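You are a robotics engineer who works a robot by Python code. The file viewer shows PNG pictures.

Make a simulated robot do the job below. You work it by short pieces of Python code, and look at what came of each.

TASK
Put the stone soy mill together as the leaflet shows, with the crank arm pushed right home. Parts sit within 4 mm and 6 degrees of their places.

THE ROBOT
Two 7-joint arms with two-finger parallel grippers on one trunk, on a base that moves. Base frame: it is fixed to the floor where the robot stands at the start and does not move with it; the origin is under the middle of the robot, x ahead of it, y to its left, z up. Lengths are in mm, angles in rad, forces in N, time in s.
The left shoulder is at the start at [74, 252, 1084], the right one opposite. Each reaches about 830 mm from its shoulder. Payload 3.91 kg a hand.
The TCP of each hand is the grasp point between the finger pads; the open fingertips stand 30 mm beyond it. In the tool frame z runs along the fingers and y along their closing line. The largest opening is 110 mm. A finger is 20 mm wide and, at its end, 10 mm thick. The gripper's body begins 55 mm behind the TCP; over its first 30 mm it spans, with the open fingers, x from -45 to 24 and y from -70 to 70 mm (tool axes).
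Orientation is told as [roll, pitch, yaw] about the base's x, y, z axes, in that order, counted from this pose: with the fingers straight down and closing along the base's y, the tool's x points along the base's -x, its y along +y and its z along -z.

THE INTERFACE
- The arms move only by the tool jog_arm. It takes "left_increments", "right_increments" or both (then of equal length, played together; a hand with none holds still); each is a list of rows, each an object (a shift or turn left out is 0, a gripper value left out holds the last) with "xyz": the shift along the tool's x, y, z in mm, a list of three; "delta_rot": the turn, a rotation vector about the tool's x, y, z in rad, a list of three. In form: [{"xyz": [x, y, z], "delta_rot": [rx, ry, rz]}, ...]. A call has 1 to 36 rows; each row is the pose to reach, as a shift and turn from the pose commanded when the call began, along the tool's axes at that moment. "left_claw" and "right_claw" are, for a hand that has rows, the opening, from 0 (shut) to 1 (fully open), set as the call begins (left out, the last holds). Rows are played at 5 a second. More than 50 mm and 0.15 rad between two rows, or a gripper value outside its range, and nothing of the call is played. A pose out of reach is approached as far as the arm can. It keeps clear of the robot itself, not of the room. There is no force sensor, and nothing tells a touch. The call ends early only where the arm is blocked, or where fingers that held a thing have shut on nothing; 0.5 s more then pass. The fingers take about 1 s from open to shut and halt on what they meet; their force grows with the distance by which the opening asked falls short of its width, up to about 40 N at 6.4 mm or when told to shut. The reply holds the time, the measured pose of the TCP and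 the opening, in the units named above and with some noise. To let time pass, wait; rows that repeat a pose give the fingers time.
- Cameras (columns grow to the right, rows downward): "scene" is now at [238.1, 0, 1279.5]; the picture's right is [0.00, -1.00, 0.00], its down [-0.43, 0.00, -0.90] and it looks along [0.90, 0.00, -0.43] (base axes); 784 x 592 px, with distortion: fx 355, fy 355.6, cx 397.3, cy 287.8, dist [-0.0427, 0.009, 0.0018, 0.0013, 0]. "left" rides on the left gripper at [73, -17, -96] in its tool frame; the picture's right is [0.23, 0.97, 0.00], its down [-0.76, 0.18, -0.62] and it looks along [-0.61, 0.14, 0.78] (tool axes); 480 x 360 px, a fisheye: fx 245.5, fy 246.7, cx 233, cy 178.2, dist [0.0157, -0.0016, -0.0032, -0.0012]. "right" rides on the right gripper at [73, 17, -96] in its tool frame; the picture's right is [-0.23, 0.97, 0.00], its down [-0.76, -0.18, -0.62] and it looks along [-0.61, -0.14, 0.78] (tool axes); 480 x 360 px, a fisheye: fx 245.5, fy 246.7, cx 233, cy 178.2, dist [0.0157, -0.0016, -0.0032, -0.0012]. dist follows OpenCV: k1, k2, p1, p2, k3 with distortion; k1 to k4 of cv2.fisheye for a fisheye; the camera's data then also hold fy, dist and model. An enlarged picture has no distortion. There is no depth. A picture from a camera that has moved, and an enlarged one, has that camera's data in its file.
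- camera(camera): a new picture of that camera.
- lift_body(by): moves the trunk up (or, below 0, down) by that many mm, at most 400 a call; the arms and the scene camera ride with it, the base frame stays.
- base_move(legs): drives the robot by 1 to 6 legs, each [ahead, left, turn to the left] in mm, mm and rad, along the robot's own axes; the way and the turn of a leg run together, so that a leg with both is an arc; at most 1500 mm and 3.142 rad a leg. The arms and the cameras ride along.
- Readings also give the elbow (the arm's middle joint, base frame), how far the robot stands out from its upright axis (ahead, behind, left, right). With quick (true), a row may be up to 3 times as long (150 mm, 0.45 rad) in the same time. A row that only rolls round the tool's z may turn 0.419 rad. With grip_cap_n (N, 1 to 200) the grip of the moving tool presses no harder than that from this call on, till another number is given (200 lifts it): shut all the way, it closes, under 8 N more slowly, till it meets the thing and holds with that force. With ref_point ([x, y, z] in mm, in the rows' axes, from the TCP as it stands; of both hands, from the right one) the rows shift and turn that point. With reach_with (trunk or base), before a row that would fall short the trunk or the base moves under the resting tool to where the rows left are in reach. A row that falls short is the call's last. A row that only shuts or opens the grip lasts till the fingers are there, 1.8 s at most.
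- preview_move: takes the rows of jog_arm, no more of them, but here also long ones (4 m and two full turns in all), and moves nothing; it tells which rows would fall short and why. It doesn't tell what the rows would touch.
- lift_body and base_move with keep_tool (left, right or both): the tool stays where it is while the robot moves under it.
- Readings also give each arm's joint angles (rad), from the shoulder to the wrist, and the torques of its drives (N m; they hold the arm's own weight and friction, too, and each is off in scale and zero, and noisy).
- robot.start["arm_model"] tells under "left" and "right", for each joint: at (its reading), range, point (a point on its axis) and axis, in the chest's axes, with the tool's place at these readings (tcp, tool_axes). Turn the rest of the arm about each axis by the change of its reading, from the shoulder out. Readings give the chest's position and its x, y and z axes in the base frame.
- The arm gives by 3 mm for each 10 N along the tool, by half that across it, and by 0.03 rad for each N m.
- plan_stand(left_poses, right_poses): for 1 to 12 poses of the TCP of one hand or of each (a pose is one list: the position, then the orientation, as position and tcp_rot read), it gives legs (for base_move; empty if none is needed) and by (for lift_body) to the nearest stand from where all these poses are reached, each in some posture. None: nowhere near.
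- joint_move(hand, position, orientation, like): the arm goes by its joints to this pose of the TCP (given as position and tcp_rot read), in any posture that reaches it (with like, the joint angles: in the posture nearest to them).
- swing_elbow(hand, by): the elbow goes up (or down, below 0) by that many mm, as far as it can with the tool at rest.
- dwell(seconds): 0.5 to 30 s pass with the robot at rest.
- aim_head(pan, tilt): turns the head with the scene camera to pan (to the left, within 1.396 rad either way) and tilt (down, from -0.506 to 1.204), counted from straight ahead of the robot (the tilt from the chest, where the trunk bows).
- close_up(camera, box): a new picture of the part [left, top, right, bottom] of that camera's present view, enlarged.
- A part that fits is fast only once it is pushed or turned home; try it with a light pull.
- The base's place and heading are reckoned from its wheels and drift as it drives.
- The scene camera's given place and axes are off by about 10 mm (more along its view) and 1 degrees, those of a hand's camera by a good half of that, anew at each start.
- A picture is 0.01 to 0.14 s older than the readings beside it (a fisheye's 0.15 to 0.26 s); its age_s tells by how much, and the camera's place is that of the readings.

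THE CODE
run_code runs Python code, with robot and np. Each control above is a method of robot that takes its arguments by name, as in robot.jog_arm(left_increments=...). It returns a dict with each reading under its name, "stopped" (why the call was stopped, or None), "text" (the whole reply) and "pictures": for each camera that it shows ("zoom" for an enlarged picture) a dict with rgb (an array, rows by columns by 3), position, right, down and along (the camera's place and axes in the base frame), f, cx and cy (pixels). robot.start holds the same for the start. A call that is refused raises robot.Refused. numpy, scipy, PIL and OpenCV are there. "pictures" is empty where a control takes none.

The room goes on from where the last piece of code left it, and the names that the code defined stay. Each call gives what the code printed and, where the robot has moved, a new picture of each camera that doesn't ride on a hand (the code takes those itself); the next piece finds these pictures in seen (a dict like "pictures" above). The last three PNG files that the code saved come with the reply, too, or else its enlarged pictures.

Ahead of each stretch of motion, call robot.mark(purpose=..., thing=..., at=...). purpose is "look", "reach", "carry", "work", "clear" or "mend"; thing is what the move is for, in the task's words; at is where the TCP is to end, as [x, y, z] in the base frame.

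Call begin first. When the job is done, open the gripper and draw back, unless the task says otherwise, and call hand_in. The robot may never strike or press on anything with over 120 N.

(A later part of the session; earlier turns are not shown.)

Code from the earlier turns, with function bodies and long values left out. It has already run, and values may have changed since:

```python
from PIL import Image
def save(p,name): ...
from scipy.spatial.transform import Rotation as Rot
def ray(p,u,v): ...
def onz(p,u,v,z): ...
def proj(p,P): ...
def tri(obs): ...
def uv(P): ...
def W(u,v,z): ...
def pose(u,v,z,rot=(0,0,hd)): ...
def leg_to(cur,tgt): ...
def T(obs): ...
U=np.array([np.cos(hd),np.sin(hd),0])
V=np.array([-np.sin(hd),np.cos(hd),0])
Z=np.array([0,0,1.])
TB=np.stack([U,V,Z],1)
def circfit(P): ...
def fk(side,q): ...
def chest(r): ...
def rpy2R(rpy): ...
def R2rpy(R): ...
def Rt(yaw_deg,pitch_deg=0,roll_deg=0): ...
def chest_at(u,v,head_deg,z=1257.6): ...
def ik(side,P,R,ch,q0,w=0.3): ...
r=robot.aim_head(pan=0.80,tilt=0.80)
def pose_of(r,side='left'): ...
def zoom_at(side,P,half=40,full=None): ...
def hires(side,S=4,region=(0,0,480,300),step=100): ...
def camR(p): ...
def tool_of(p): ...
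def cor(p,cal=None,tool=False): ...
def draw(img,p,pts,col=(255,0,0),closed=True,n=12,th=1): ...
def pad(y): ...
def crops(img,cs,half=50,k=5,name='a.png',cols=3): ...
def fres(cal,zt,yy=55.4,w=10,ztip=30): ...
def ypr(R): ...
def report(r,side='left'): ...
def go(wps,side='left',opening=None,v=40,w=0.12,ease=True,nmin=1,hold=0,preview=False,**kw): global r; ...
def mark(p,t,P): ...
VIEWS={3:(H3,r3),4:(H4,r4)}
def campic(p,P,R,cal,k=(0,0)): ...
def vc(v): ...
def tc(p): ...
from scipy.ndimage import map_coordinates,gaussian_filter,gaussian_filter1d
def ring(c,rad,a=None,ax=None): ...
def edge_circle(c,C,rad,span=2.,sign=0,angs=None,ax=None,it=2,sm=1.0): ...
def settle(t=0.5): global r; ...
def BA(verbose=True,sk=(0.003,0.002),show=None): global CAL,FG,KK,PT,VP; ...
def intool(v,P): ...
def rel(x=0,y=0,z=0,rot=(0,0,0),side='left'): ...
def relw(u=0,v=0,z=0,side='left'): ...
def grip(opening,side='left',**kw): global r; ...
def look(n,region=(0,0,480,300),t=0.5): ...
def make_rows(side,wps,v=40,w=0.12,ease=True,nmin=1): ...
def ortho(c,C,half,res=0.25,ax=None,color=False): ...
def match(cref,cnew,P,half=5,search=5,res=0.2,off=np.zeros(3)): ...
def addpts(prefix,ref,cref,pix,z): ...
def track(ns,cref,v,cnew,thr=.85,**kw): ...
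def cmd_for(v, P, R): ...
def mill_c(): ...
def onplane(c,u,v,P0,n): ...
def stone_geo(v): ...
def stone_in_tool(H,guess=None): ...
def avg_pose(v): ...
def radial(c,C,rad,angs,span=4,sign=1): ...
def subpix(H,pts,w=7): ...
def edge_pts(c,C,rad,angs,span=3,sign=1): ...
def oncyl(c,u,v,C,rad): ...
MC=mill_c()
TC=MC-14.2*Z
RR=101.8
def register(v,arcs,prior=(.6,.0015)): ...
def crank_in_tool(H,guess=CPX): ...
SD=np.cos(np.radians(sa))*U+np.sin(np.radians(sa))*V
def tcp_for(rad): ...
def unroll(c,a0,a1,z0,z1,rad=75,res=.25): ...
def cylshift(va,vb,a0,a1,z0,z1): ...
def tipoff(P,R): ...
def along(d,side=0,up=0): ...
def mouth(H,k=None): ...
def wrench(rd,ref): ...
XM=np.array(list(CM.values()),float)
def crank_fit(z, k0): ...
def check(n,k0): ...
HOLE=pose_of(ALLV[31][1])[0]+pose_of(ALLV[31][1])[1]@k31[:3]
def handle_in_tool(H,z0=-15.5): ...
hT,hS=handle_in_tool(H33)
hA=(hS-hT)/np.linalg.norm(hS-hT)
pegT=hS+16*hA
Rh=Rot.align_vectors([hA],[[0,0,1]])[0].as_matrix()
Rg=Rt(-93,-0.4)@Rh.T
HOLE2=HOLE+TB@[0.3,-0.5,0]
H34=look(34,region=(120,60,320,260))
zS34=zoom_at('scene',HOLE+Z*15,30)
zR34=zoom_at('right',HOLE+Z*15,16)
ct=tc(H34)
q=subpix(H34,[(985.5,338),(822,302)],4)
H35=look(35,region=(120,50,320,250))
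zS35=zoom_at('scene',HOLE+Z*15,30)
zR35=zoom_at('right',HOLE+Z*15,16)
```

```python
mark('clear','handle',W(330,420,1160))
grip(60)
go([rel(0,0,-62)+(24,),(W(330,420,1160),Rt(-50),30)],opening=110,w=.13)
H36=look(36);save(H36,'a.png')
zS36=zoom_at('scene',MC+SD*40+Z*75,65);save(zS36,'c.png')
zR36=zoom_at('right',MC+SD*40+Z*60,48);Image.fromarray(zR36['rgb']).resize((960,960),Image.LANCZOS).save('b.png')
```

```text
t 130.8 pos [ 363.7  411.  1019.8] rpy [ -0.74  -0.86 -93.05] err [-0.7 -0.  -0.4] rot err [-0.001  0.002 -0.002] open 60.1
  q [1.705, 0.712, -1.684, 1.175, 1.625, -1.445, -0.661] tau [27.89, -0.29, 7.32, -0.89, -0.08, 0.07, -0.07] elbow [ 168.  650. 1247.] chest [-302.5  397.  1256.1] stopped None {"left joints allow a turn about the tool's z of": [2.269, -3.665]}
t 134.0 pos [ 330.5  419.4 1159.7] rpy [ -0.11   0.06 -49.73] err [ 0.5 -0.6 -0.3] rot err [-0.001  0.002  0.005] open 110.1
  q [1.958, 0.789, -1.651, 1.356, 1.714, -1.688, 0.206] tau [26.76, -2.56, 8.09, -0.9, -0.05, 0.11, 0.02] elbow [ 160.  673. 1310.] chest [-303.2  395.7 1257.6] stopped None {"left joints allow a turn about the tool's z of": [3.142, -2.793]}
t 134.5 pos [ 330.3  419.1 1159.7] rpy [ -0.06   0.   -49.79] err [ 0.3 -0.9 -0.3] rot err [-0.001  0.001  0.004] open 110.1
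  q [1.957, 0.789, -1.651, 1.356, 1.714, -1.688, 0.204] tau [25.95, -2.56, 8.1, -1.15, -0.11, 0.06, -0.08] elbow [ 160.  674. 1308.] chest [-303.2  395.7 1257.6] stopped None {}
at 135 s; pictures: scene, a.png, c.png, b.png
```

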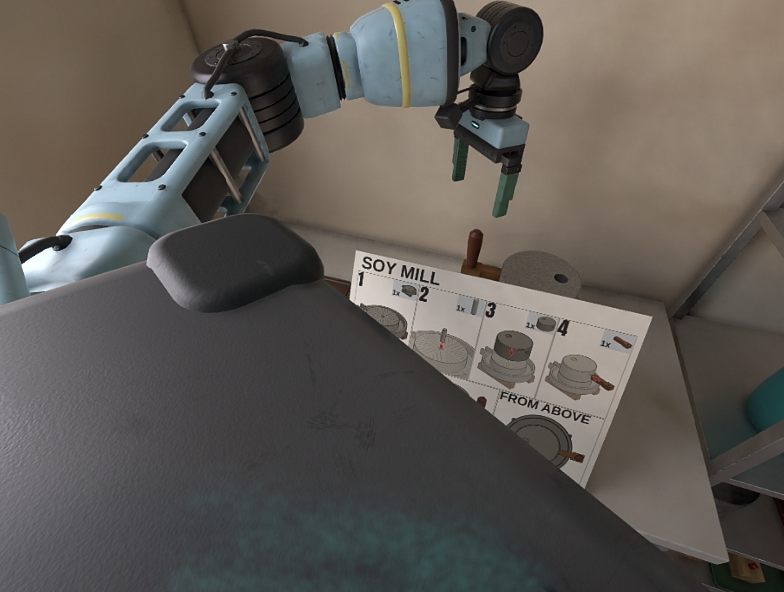

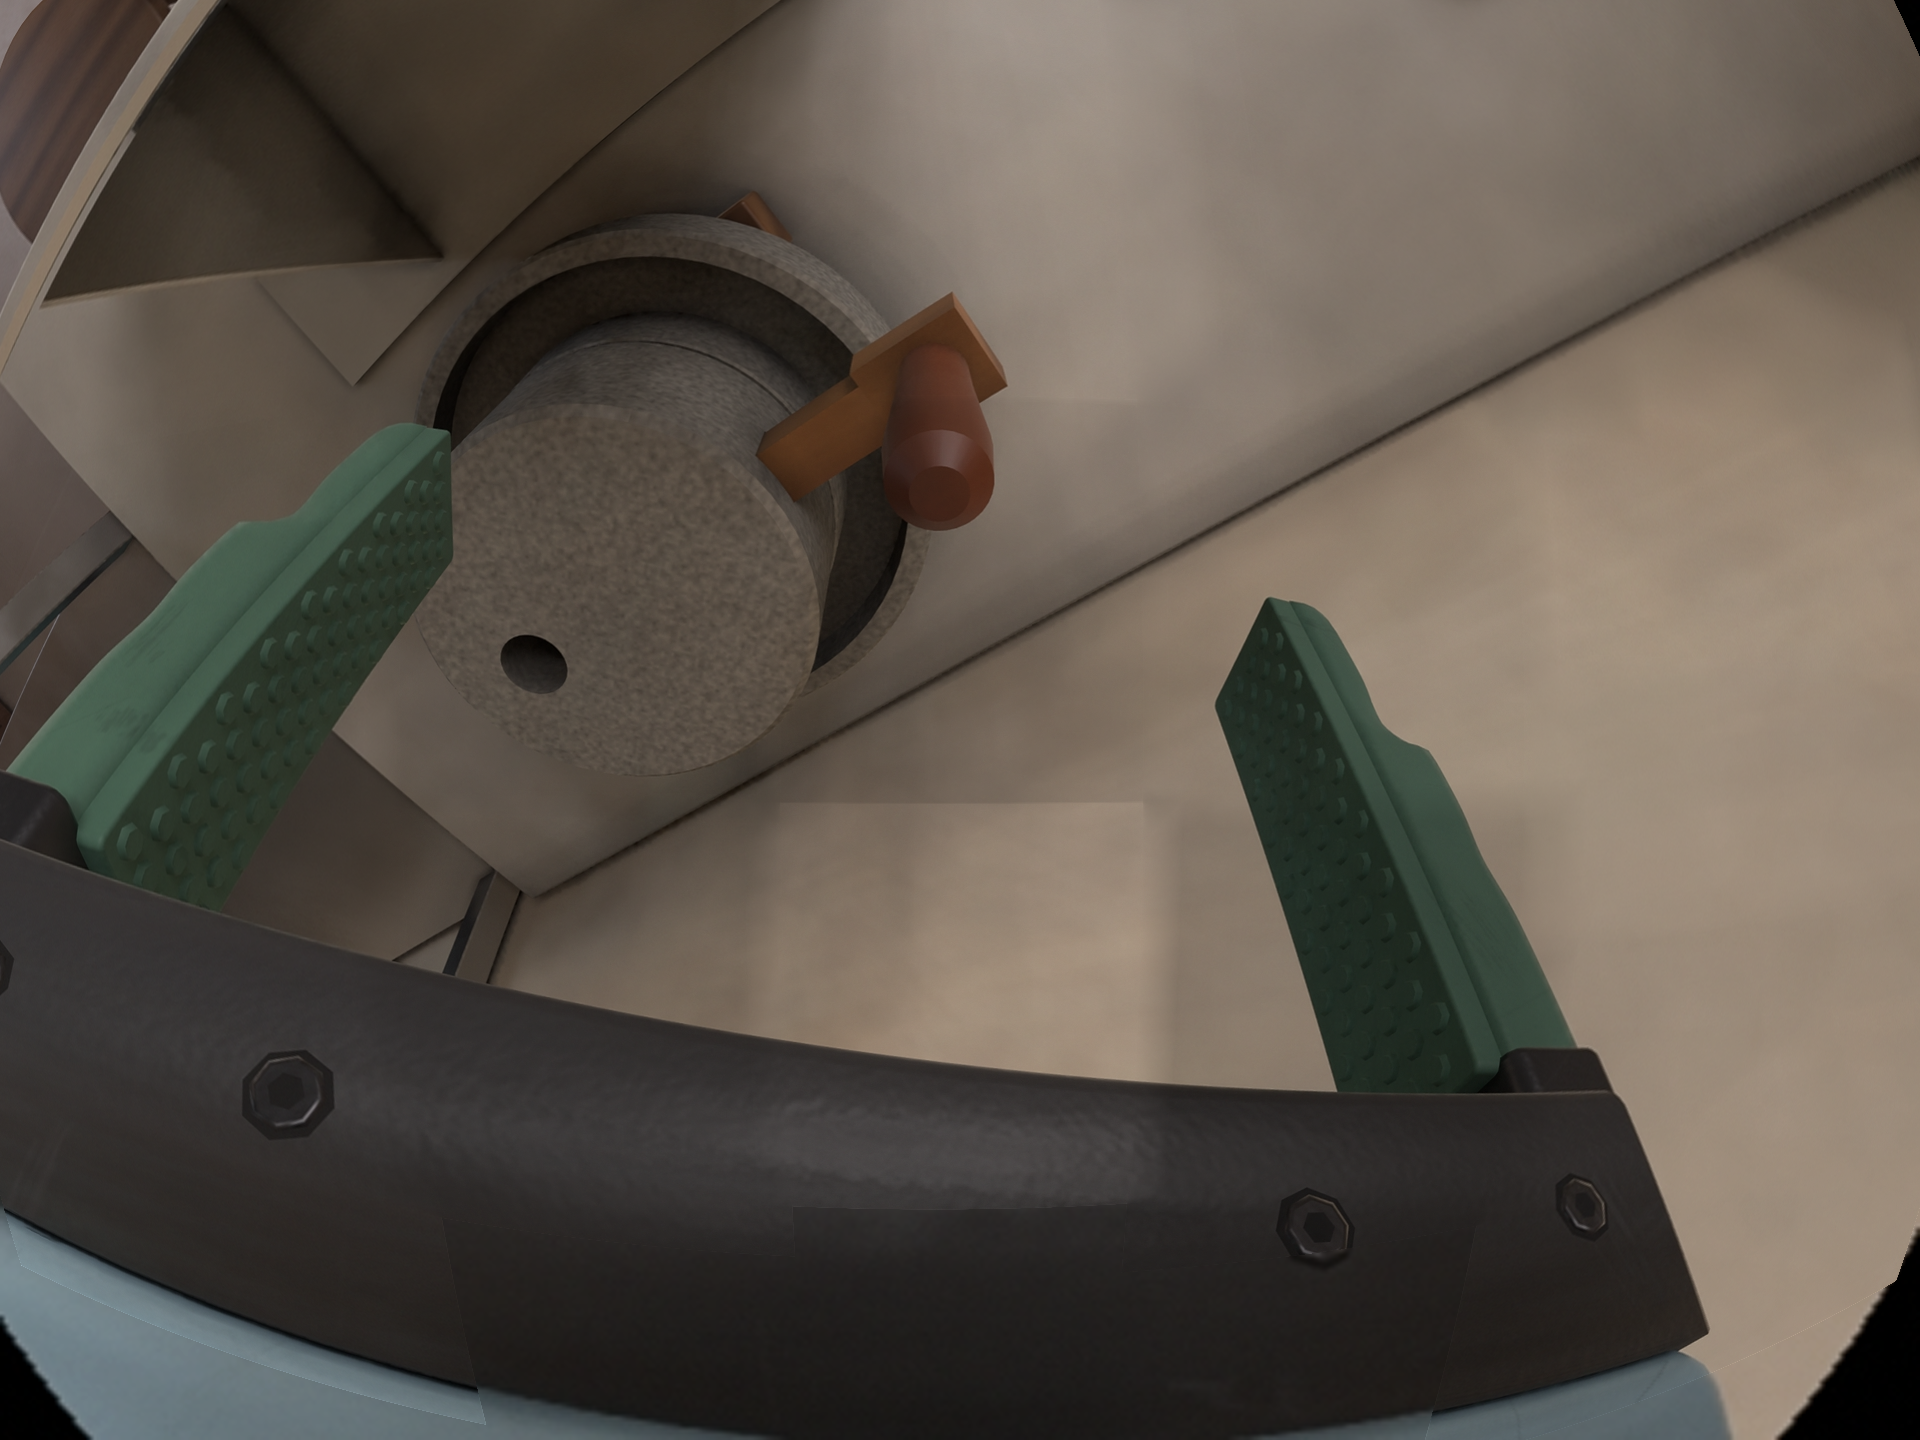

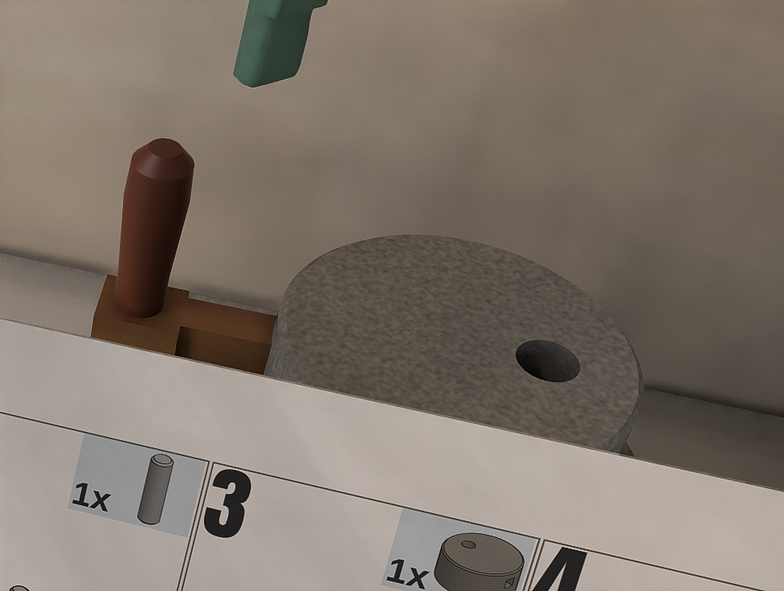

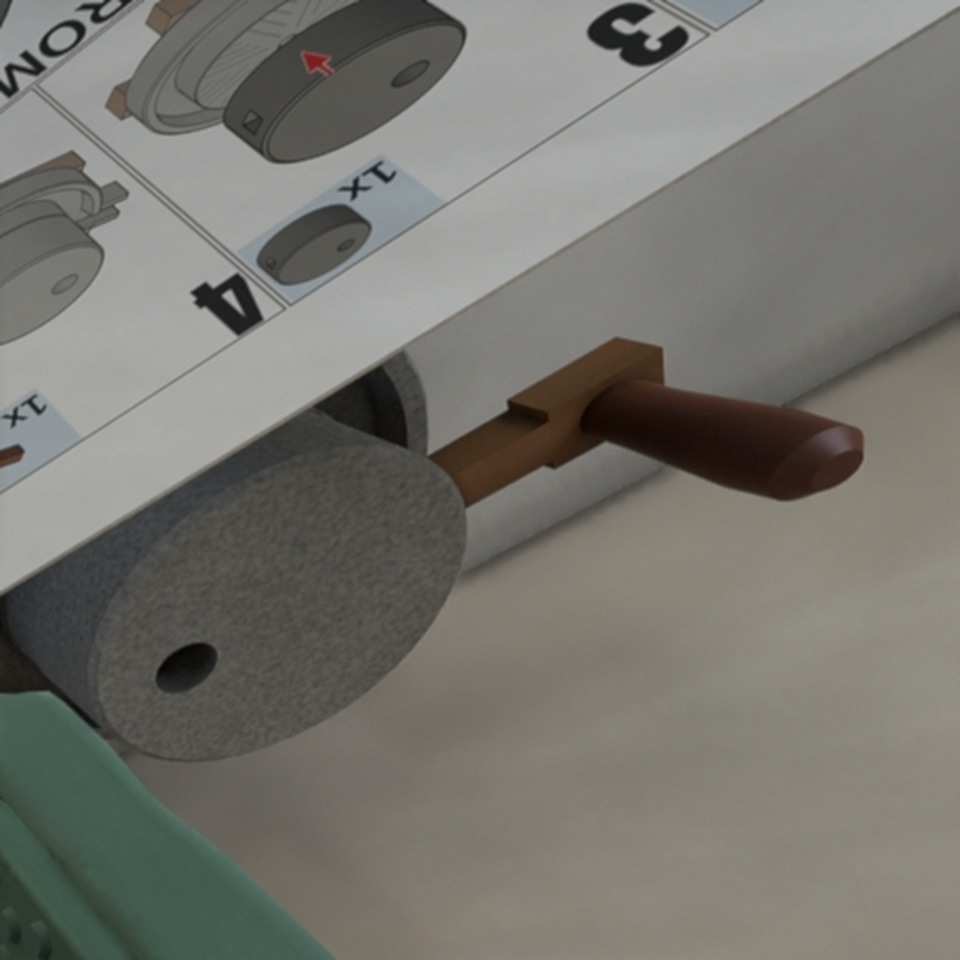

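```python
VP[36]=avg_pose(36);c=vc(36)
tr=edge_circle(c,TC-SD*3,RR,span=4,sign=1,angs=np.r_[np.arange(10,65,3),np.arange(105,215,3)],it=3);print('trough',uv(tr[0]),tr[1:])
B=tr[0]+14.2*Z
fh=edge_circle(c,onz(c,534,664,B[2]+67),13,sign=1);d=uv(fh[0])-uv(B);print('feed',d.round(1),np.hypot(*d[:2]).round(1),np.degrees(np.arctan2(d[1],d[0])).round(1),fh[1])
q=subpix(H36,[(953,309),(1007,385),(851,377)],4);P=[onz(c,*p,B[2]+z) for p,z in zip(q,(50.7,50.7,51.3))]
print('head',np.linalg.norm(P[0]-P[1]),np.linalg.norm(P[0]-P[2]));d=uv((P[0]+P[1])/2)-uv(B);print('crank end r',np.hypot(*d[:2]).round(1),'(leaflet 152.7)',np.degrees(np.arctan2(d[1],d[0])).round(1))
ht=edge_circle(c,onz(c,939,494,B[2]+135.7),7,span=1.2);d=uv(ht[0])-uv(B);print('handle top',d.round(1),np.hypot(*d[:2]).round(1),np.degrees(np.arctan2(d[1],d[0])).round(1),ht[1])
im=H36['rgb'].copy()
for dz,rad in((-14.2,RR),(64,75),(67,72)): draw(im,c,ring(B+dz*Z,rad),n=2)
S0=np.cos(np.radians(87.55))*U+np.sin(np.radians(87.55))*V;T0=np.cross(Z,S0)
draw(im,c,[B+S0*a+T0*b+Z*52 for a,b in((74.3,10),(114.7,10),(114.7,15),(152.7,15),(152.7,-15),(114.7,-15),(114.7,-10),(74.3,-10))],col=(0,255,0));draw(im,c,ring(B+S0*135.7+Z*137,7),n=2,col=(0,255,0))
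Image.fromarray(im[180:800,390:1050]).resize((1320,1240),Image.LANCZOS).save('a.png')
```

```text
trough [356.34  275.386 889.192] (np.float64(101.63797767836134), np.float64(0.03328832848675489))
feed [ -1.4 -37.4  67. ] 37.4 -92.2 12.805905605047101
head 29.242557837896758 37.1366405948529
crank end r 150.1 (leaflet 152.7) 86.8
handle top [  7.5 134.5 135.7] 134.7 86.8 6.94851612886226
at 135 s; pictures: a.png
```

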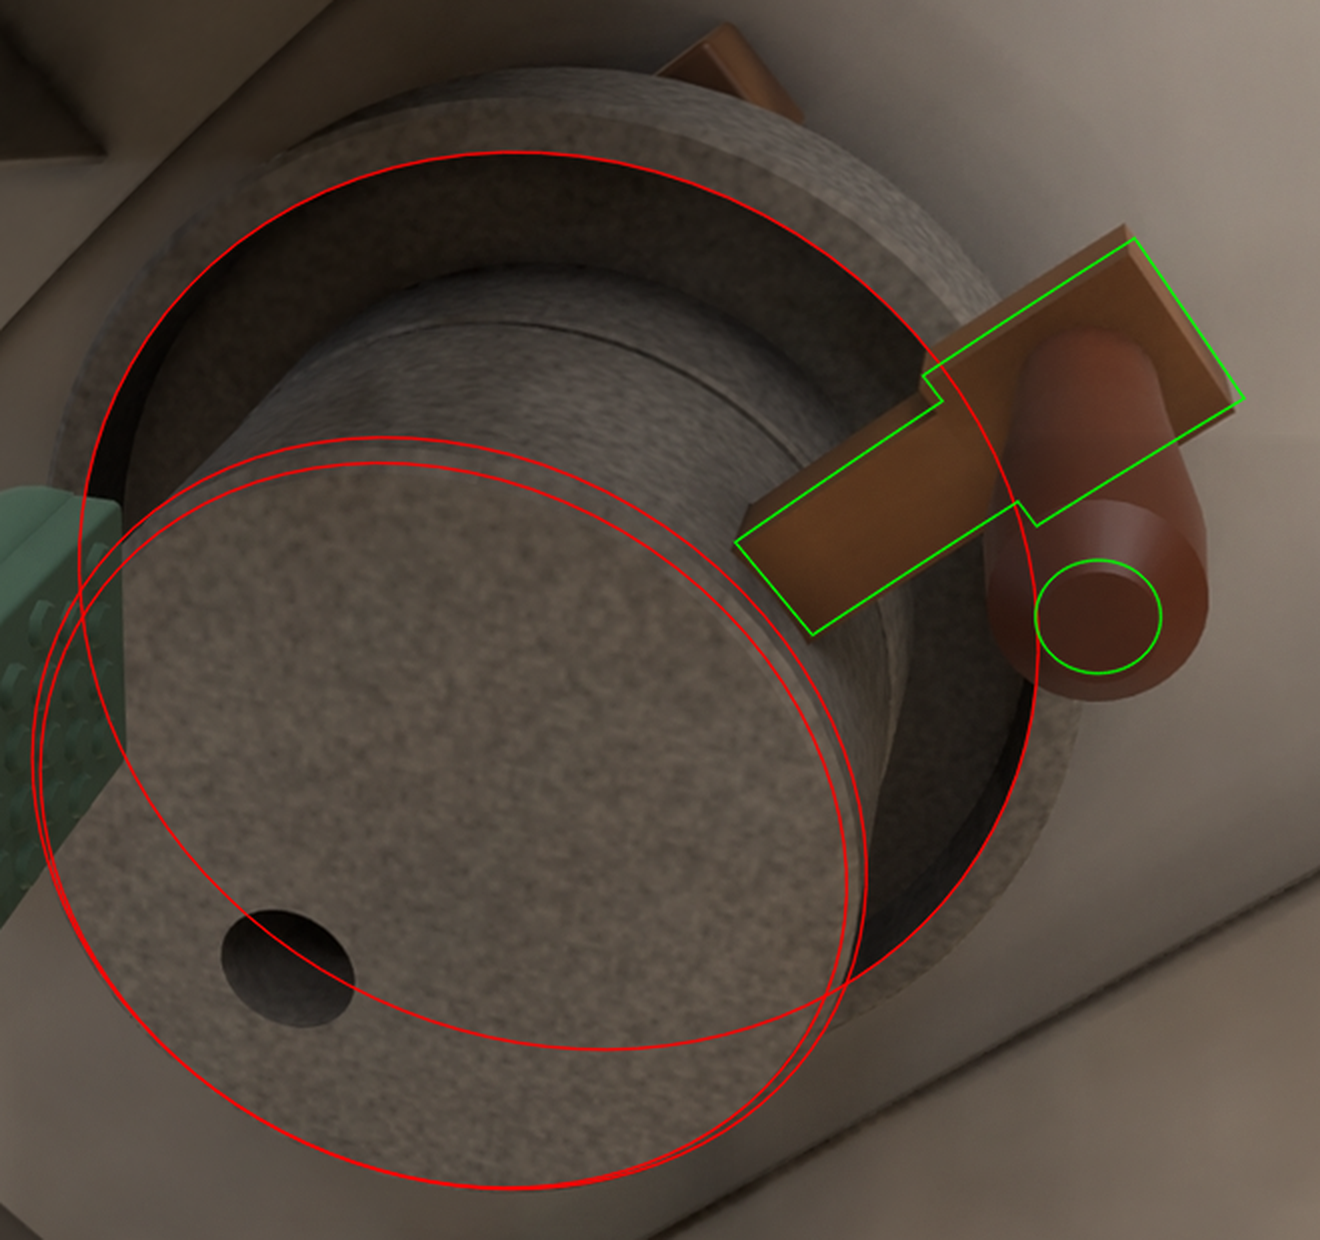

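```python
VP[35]=avg_pose(35);c=vc(35)
tr=edge_circle(c,TC-SD*3,RR,span=3,sign=1,angs=np.r_[np.arange(15,36,2),np.arange(56,70,2),np.arange(102,150,2)],it=3);B=tr[0]+14.2*Z;print(uv(B),tr[1:])
g=H35['rgb'].astype(np.float32);o=gaussian_filter((g[...,0]-g[...,1])/(g.sum(2)+1),.8)
pts=[]
for xs,y0 in((np.arange(645,712,4),lambda x:348+(x-640)*.16),(np.arange(1032,1096,4),lambda x:424+(x-1026)*.22)):
    for x in xs:
        ys=np.arange(y0(x)-8,y0(x)+8,.1);y=ys[np.argmax(gaussian_filter1d(map_coordinates(o,[ys,np.full_like(ys,x)],order=1),5,order=1,mode='nearest'))];pts.append(uv(onz(c,x,y,820.5)))
pts=np.array(pts);m=np.polyfit(pts[:,0],pts[:,1],1);ba=90+np.degrees(np.arctan(m[0]));print('base axis',ba,np.std(np.polyval(m,pts[:,0])-pts[:,1]))
S0=np.cos(np.radians(ba))*U+np.sin(np.radians(ba))*V;T0=np.cross(Z,S0)
d=VP[35][0]+VP[35][1]@hS-B;print('handle foot vs leaflet',(d@S0-135.7).round(1),(d@T0).round(1),(d[2]-52).round(1))
```

```text
[356.943 276.632 903.392] (np.float64(101.78463404262543), np.float64(0.02894737235633471))
base axis 87.55583462591831 0.03854976814267043
handle foot vs leaflet -2.8 -2.0 -3.4
at 135 s; pictures: none, as the robot has not moved
```

```python
H36h=hires('left',S=6,region=(90,40,270,200),step=62);VIEWS[37]=(H36h,VIEWS[36][1]);VP[37]=VP[36];c=vc(37)
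def fit_z(c,C,rad,**kw):
    C=np.array(C,float)
    for i in range(3):
        e=edge_circle(c,C,rad,**kw);o=np.array(c['position']);C=o+(e[0]-o)*rad/e[1]
    return C,e[2]
Tc,e=fit_z(c,TC-SD*4,101.8,span=2,sign=1,angs=np.r_[np.arange(10,65,2),np.arange(105,215,2)]);B=Tc+14.25*Z;print('base',uv(B),e)
def loc(P): d=P-B;return np.array([d@S0,d@T0,d[2]]).round(2)
# stone: far silhouette + near chamfer edge, both r=75 three mm below the top
S_,e=fit_z(c,B+64*Z-S0*1.2,75,span=1.0,angs=np.r_[np.arange(-100,70,3),np.arange(105,200,3)]);print('stone top',loc(S_+3*Z),e)
F_,e=fit_z(c,fh[0],12.9,span=1,sign=1);print('feed',loc(F_),e)
Pt,Rv=VP[37];k0=np.r_[Rv.T@(B+S0*133.3-T0*1.8+Z*50-Pt),Rot.from_matrix(Rv.T@Rt(-93.3,-1.3)).as_rotvec()]
ct=tc(H36h);q0=proj(ct,k0[:3]+Rot.from_rotvec(k0[3:]).apply(XM));print(q0.round())
crops(np.clip(H36h['rgb']*1.5,0,255).astype(np.uint8),[q0[1],q0[0],q0[3],(1160,690)],half=50,k=8,cols=2,name='a.png')
h1,e=fit_z(c,ht[0]-7*Z,13.05,span=.7,angs=np.r_[np.arange(-120,20,4),np.arange(90,175,4)]);print('handle top',loc(h1+7*Z),e)
h0,e=fit_z(c,ht[0],7.02,span=.7);print('handle top',loc(h0),e)
```

```text
base [356.626 275.098 902.862] 0.03205596899080376
stone top [-1.92 -0.53 66.42] 0.18755801898170432
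feed [-38.    -0.26  66.45] 0.02489452737719766
[[1511.  580.]
 [1431.  461.]
 [1356.  674.]
 [1273.  561.]
 [1503.  551.]
 [1428.  438.]
 [1342.  656.]
 [1287.  581.]]
handle top [134.31  -2.21 134.19] 0.03582817960768203
handle top [134.4   -2.36 133.95] 0.01843488161567164
at 135 s; pictures: a.png
```

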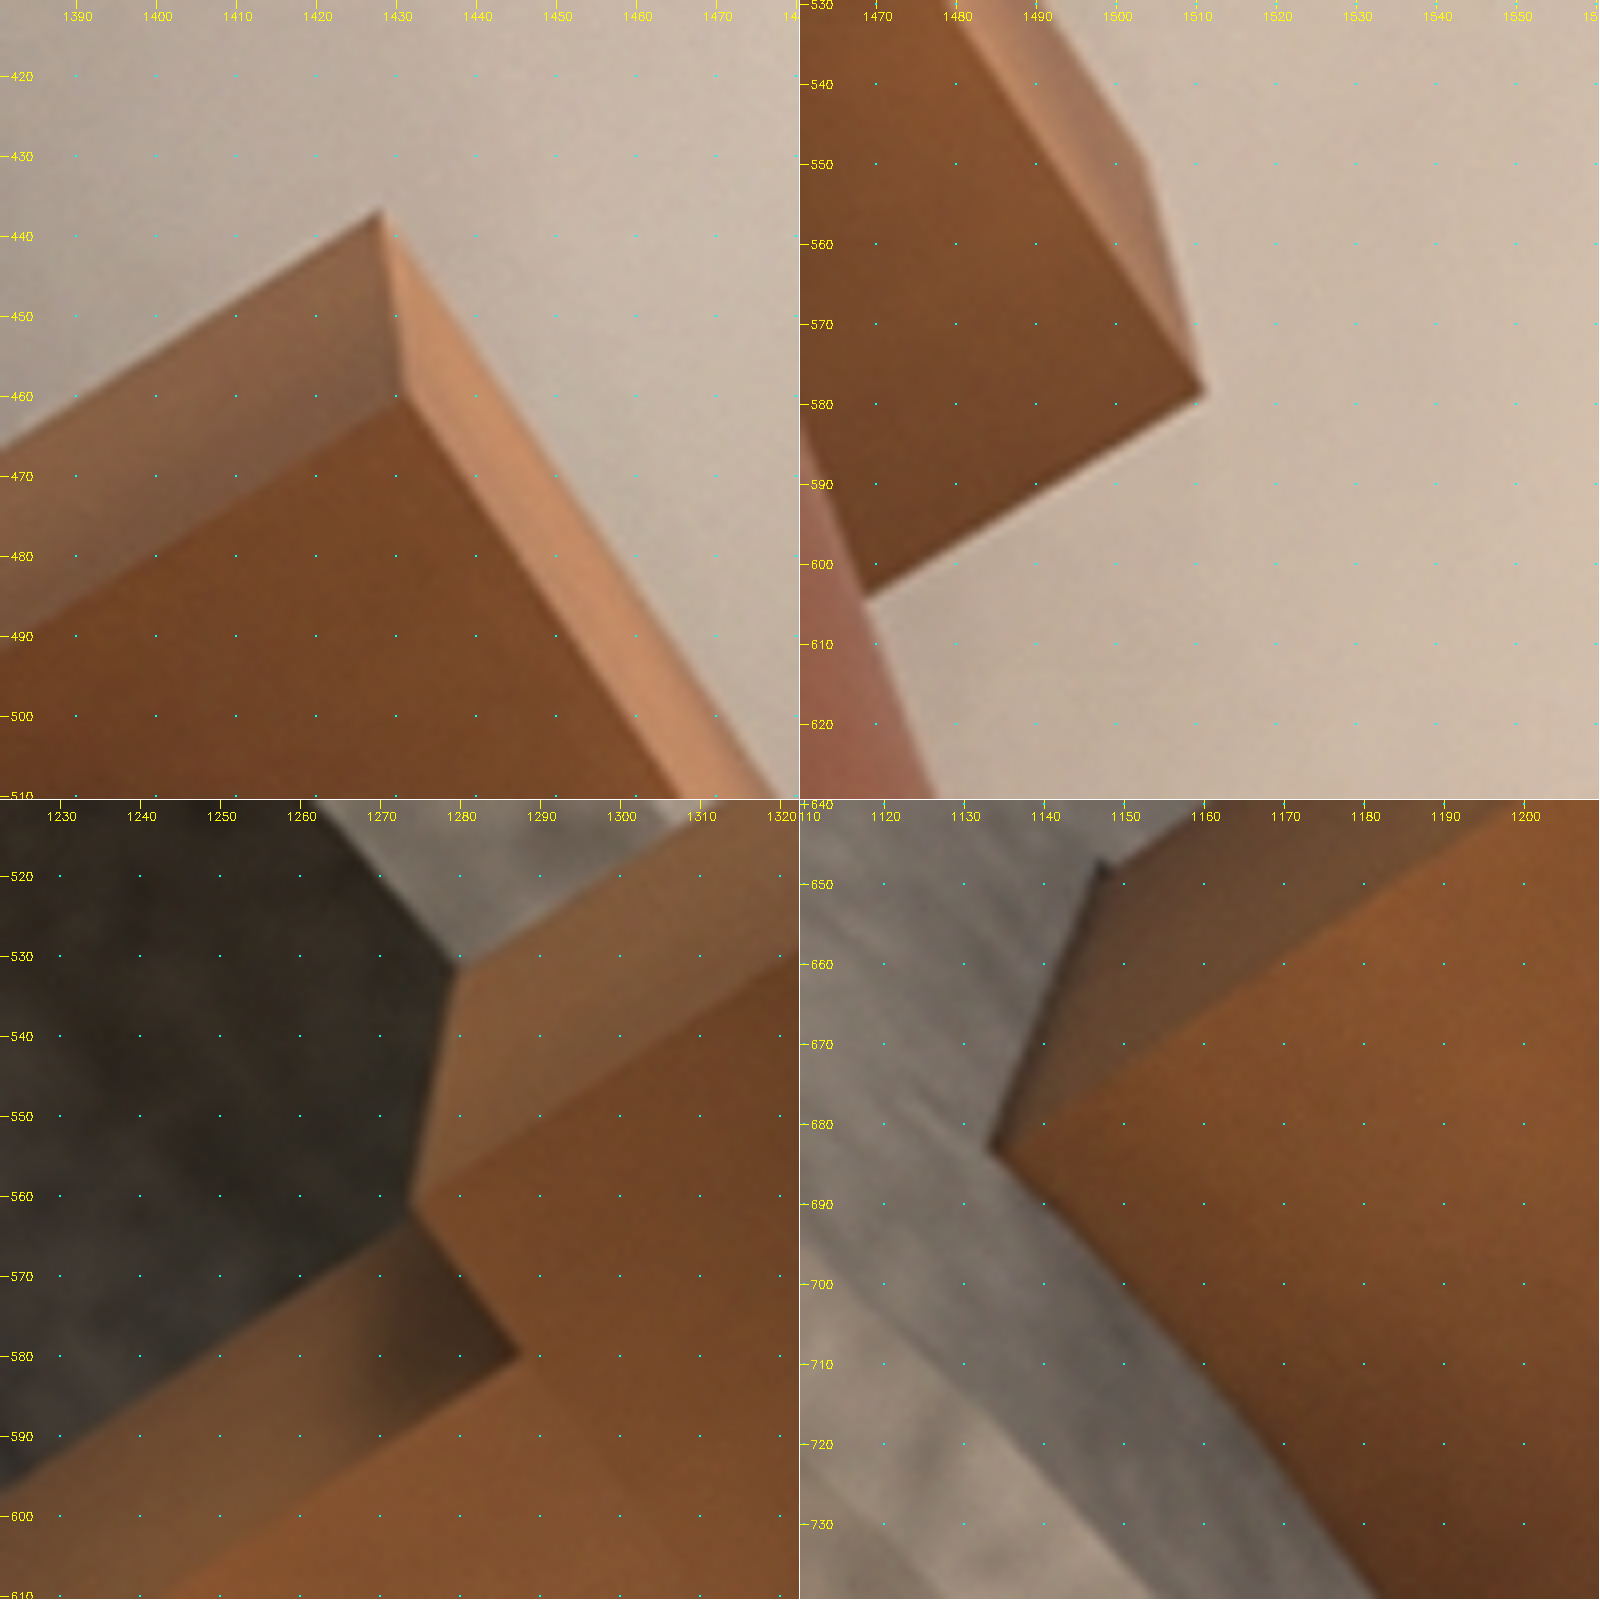

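Request:
hand_in()

```text
Handed in.
```

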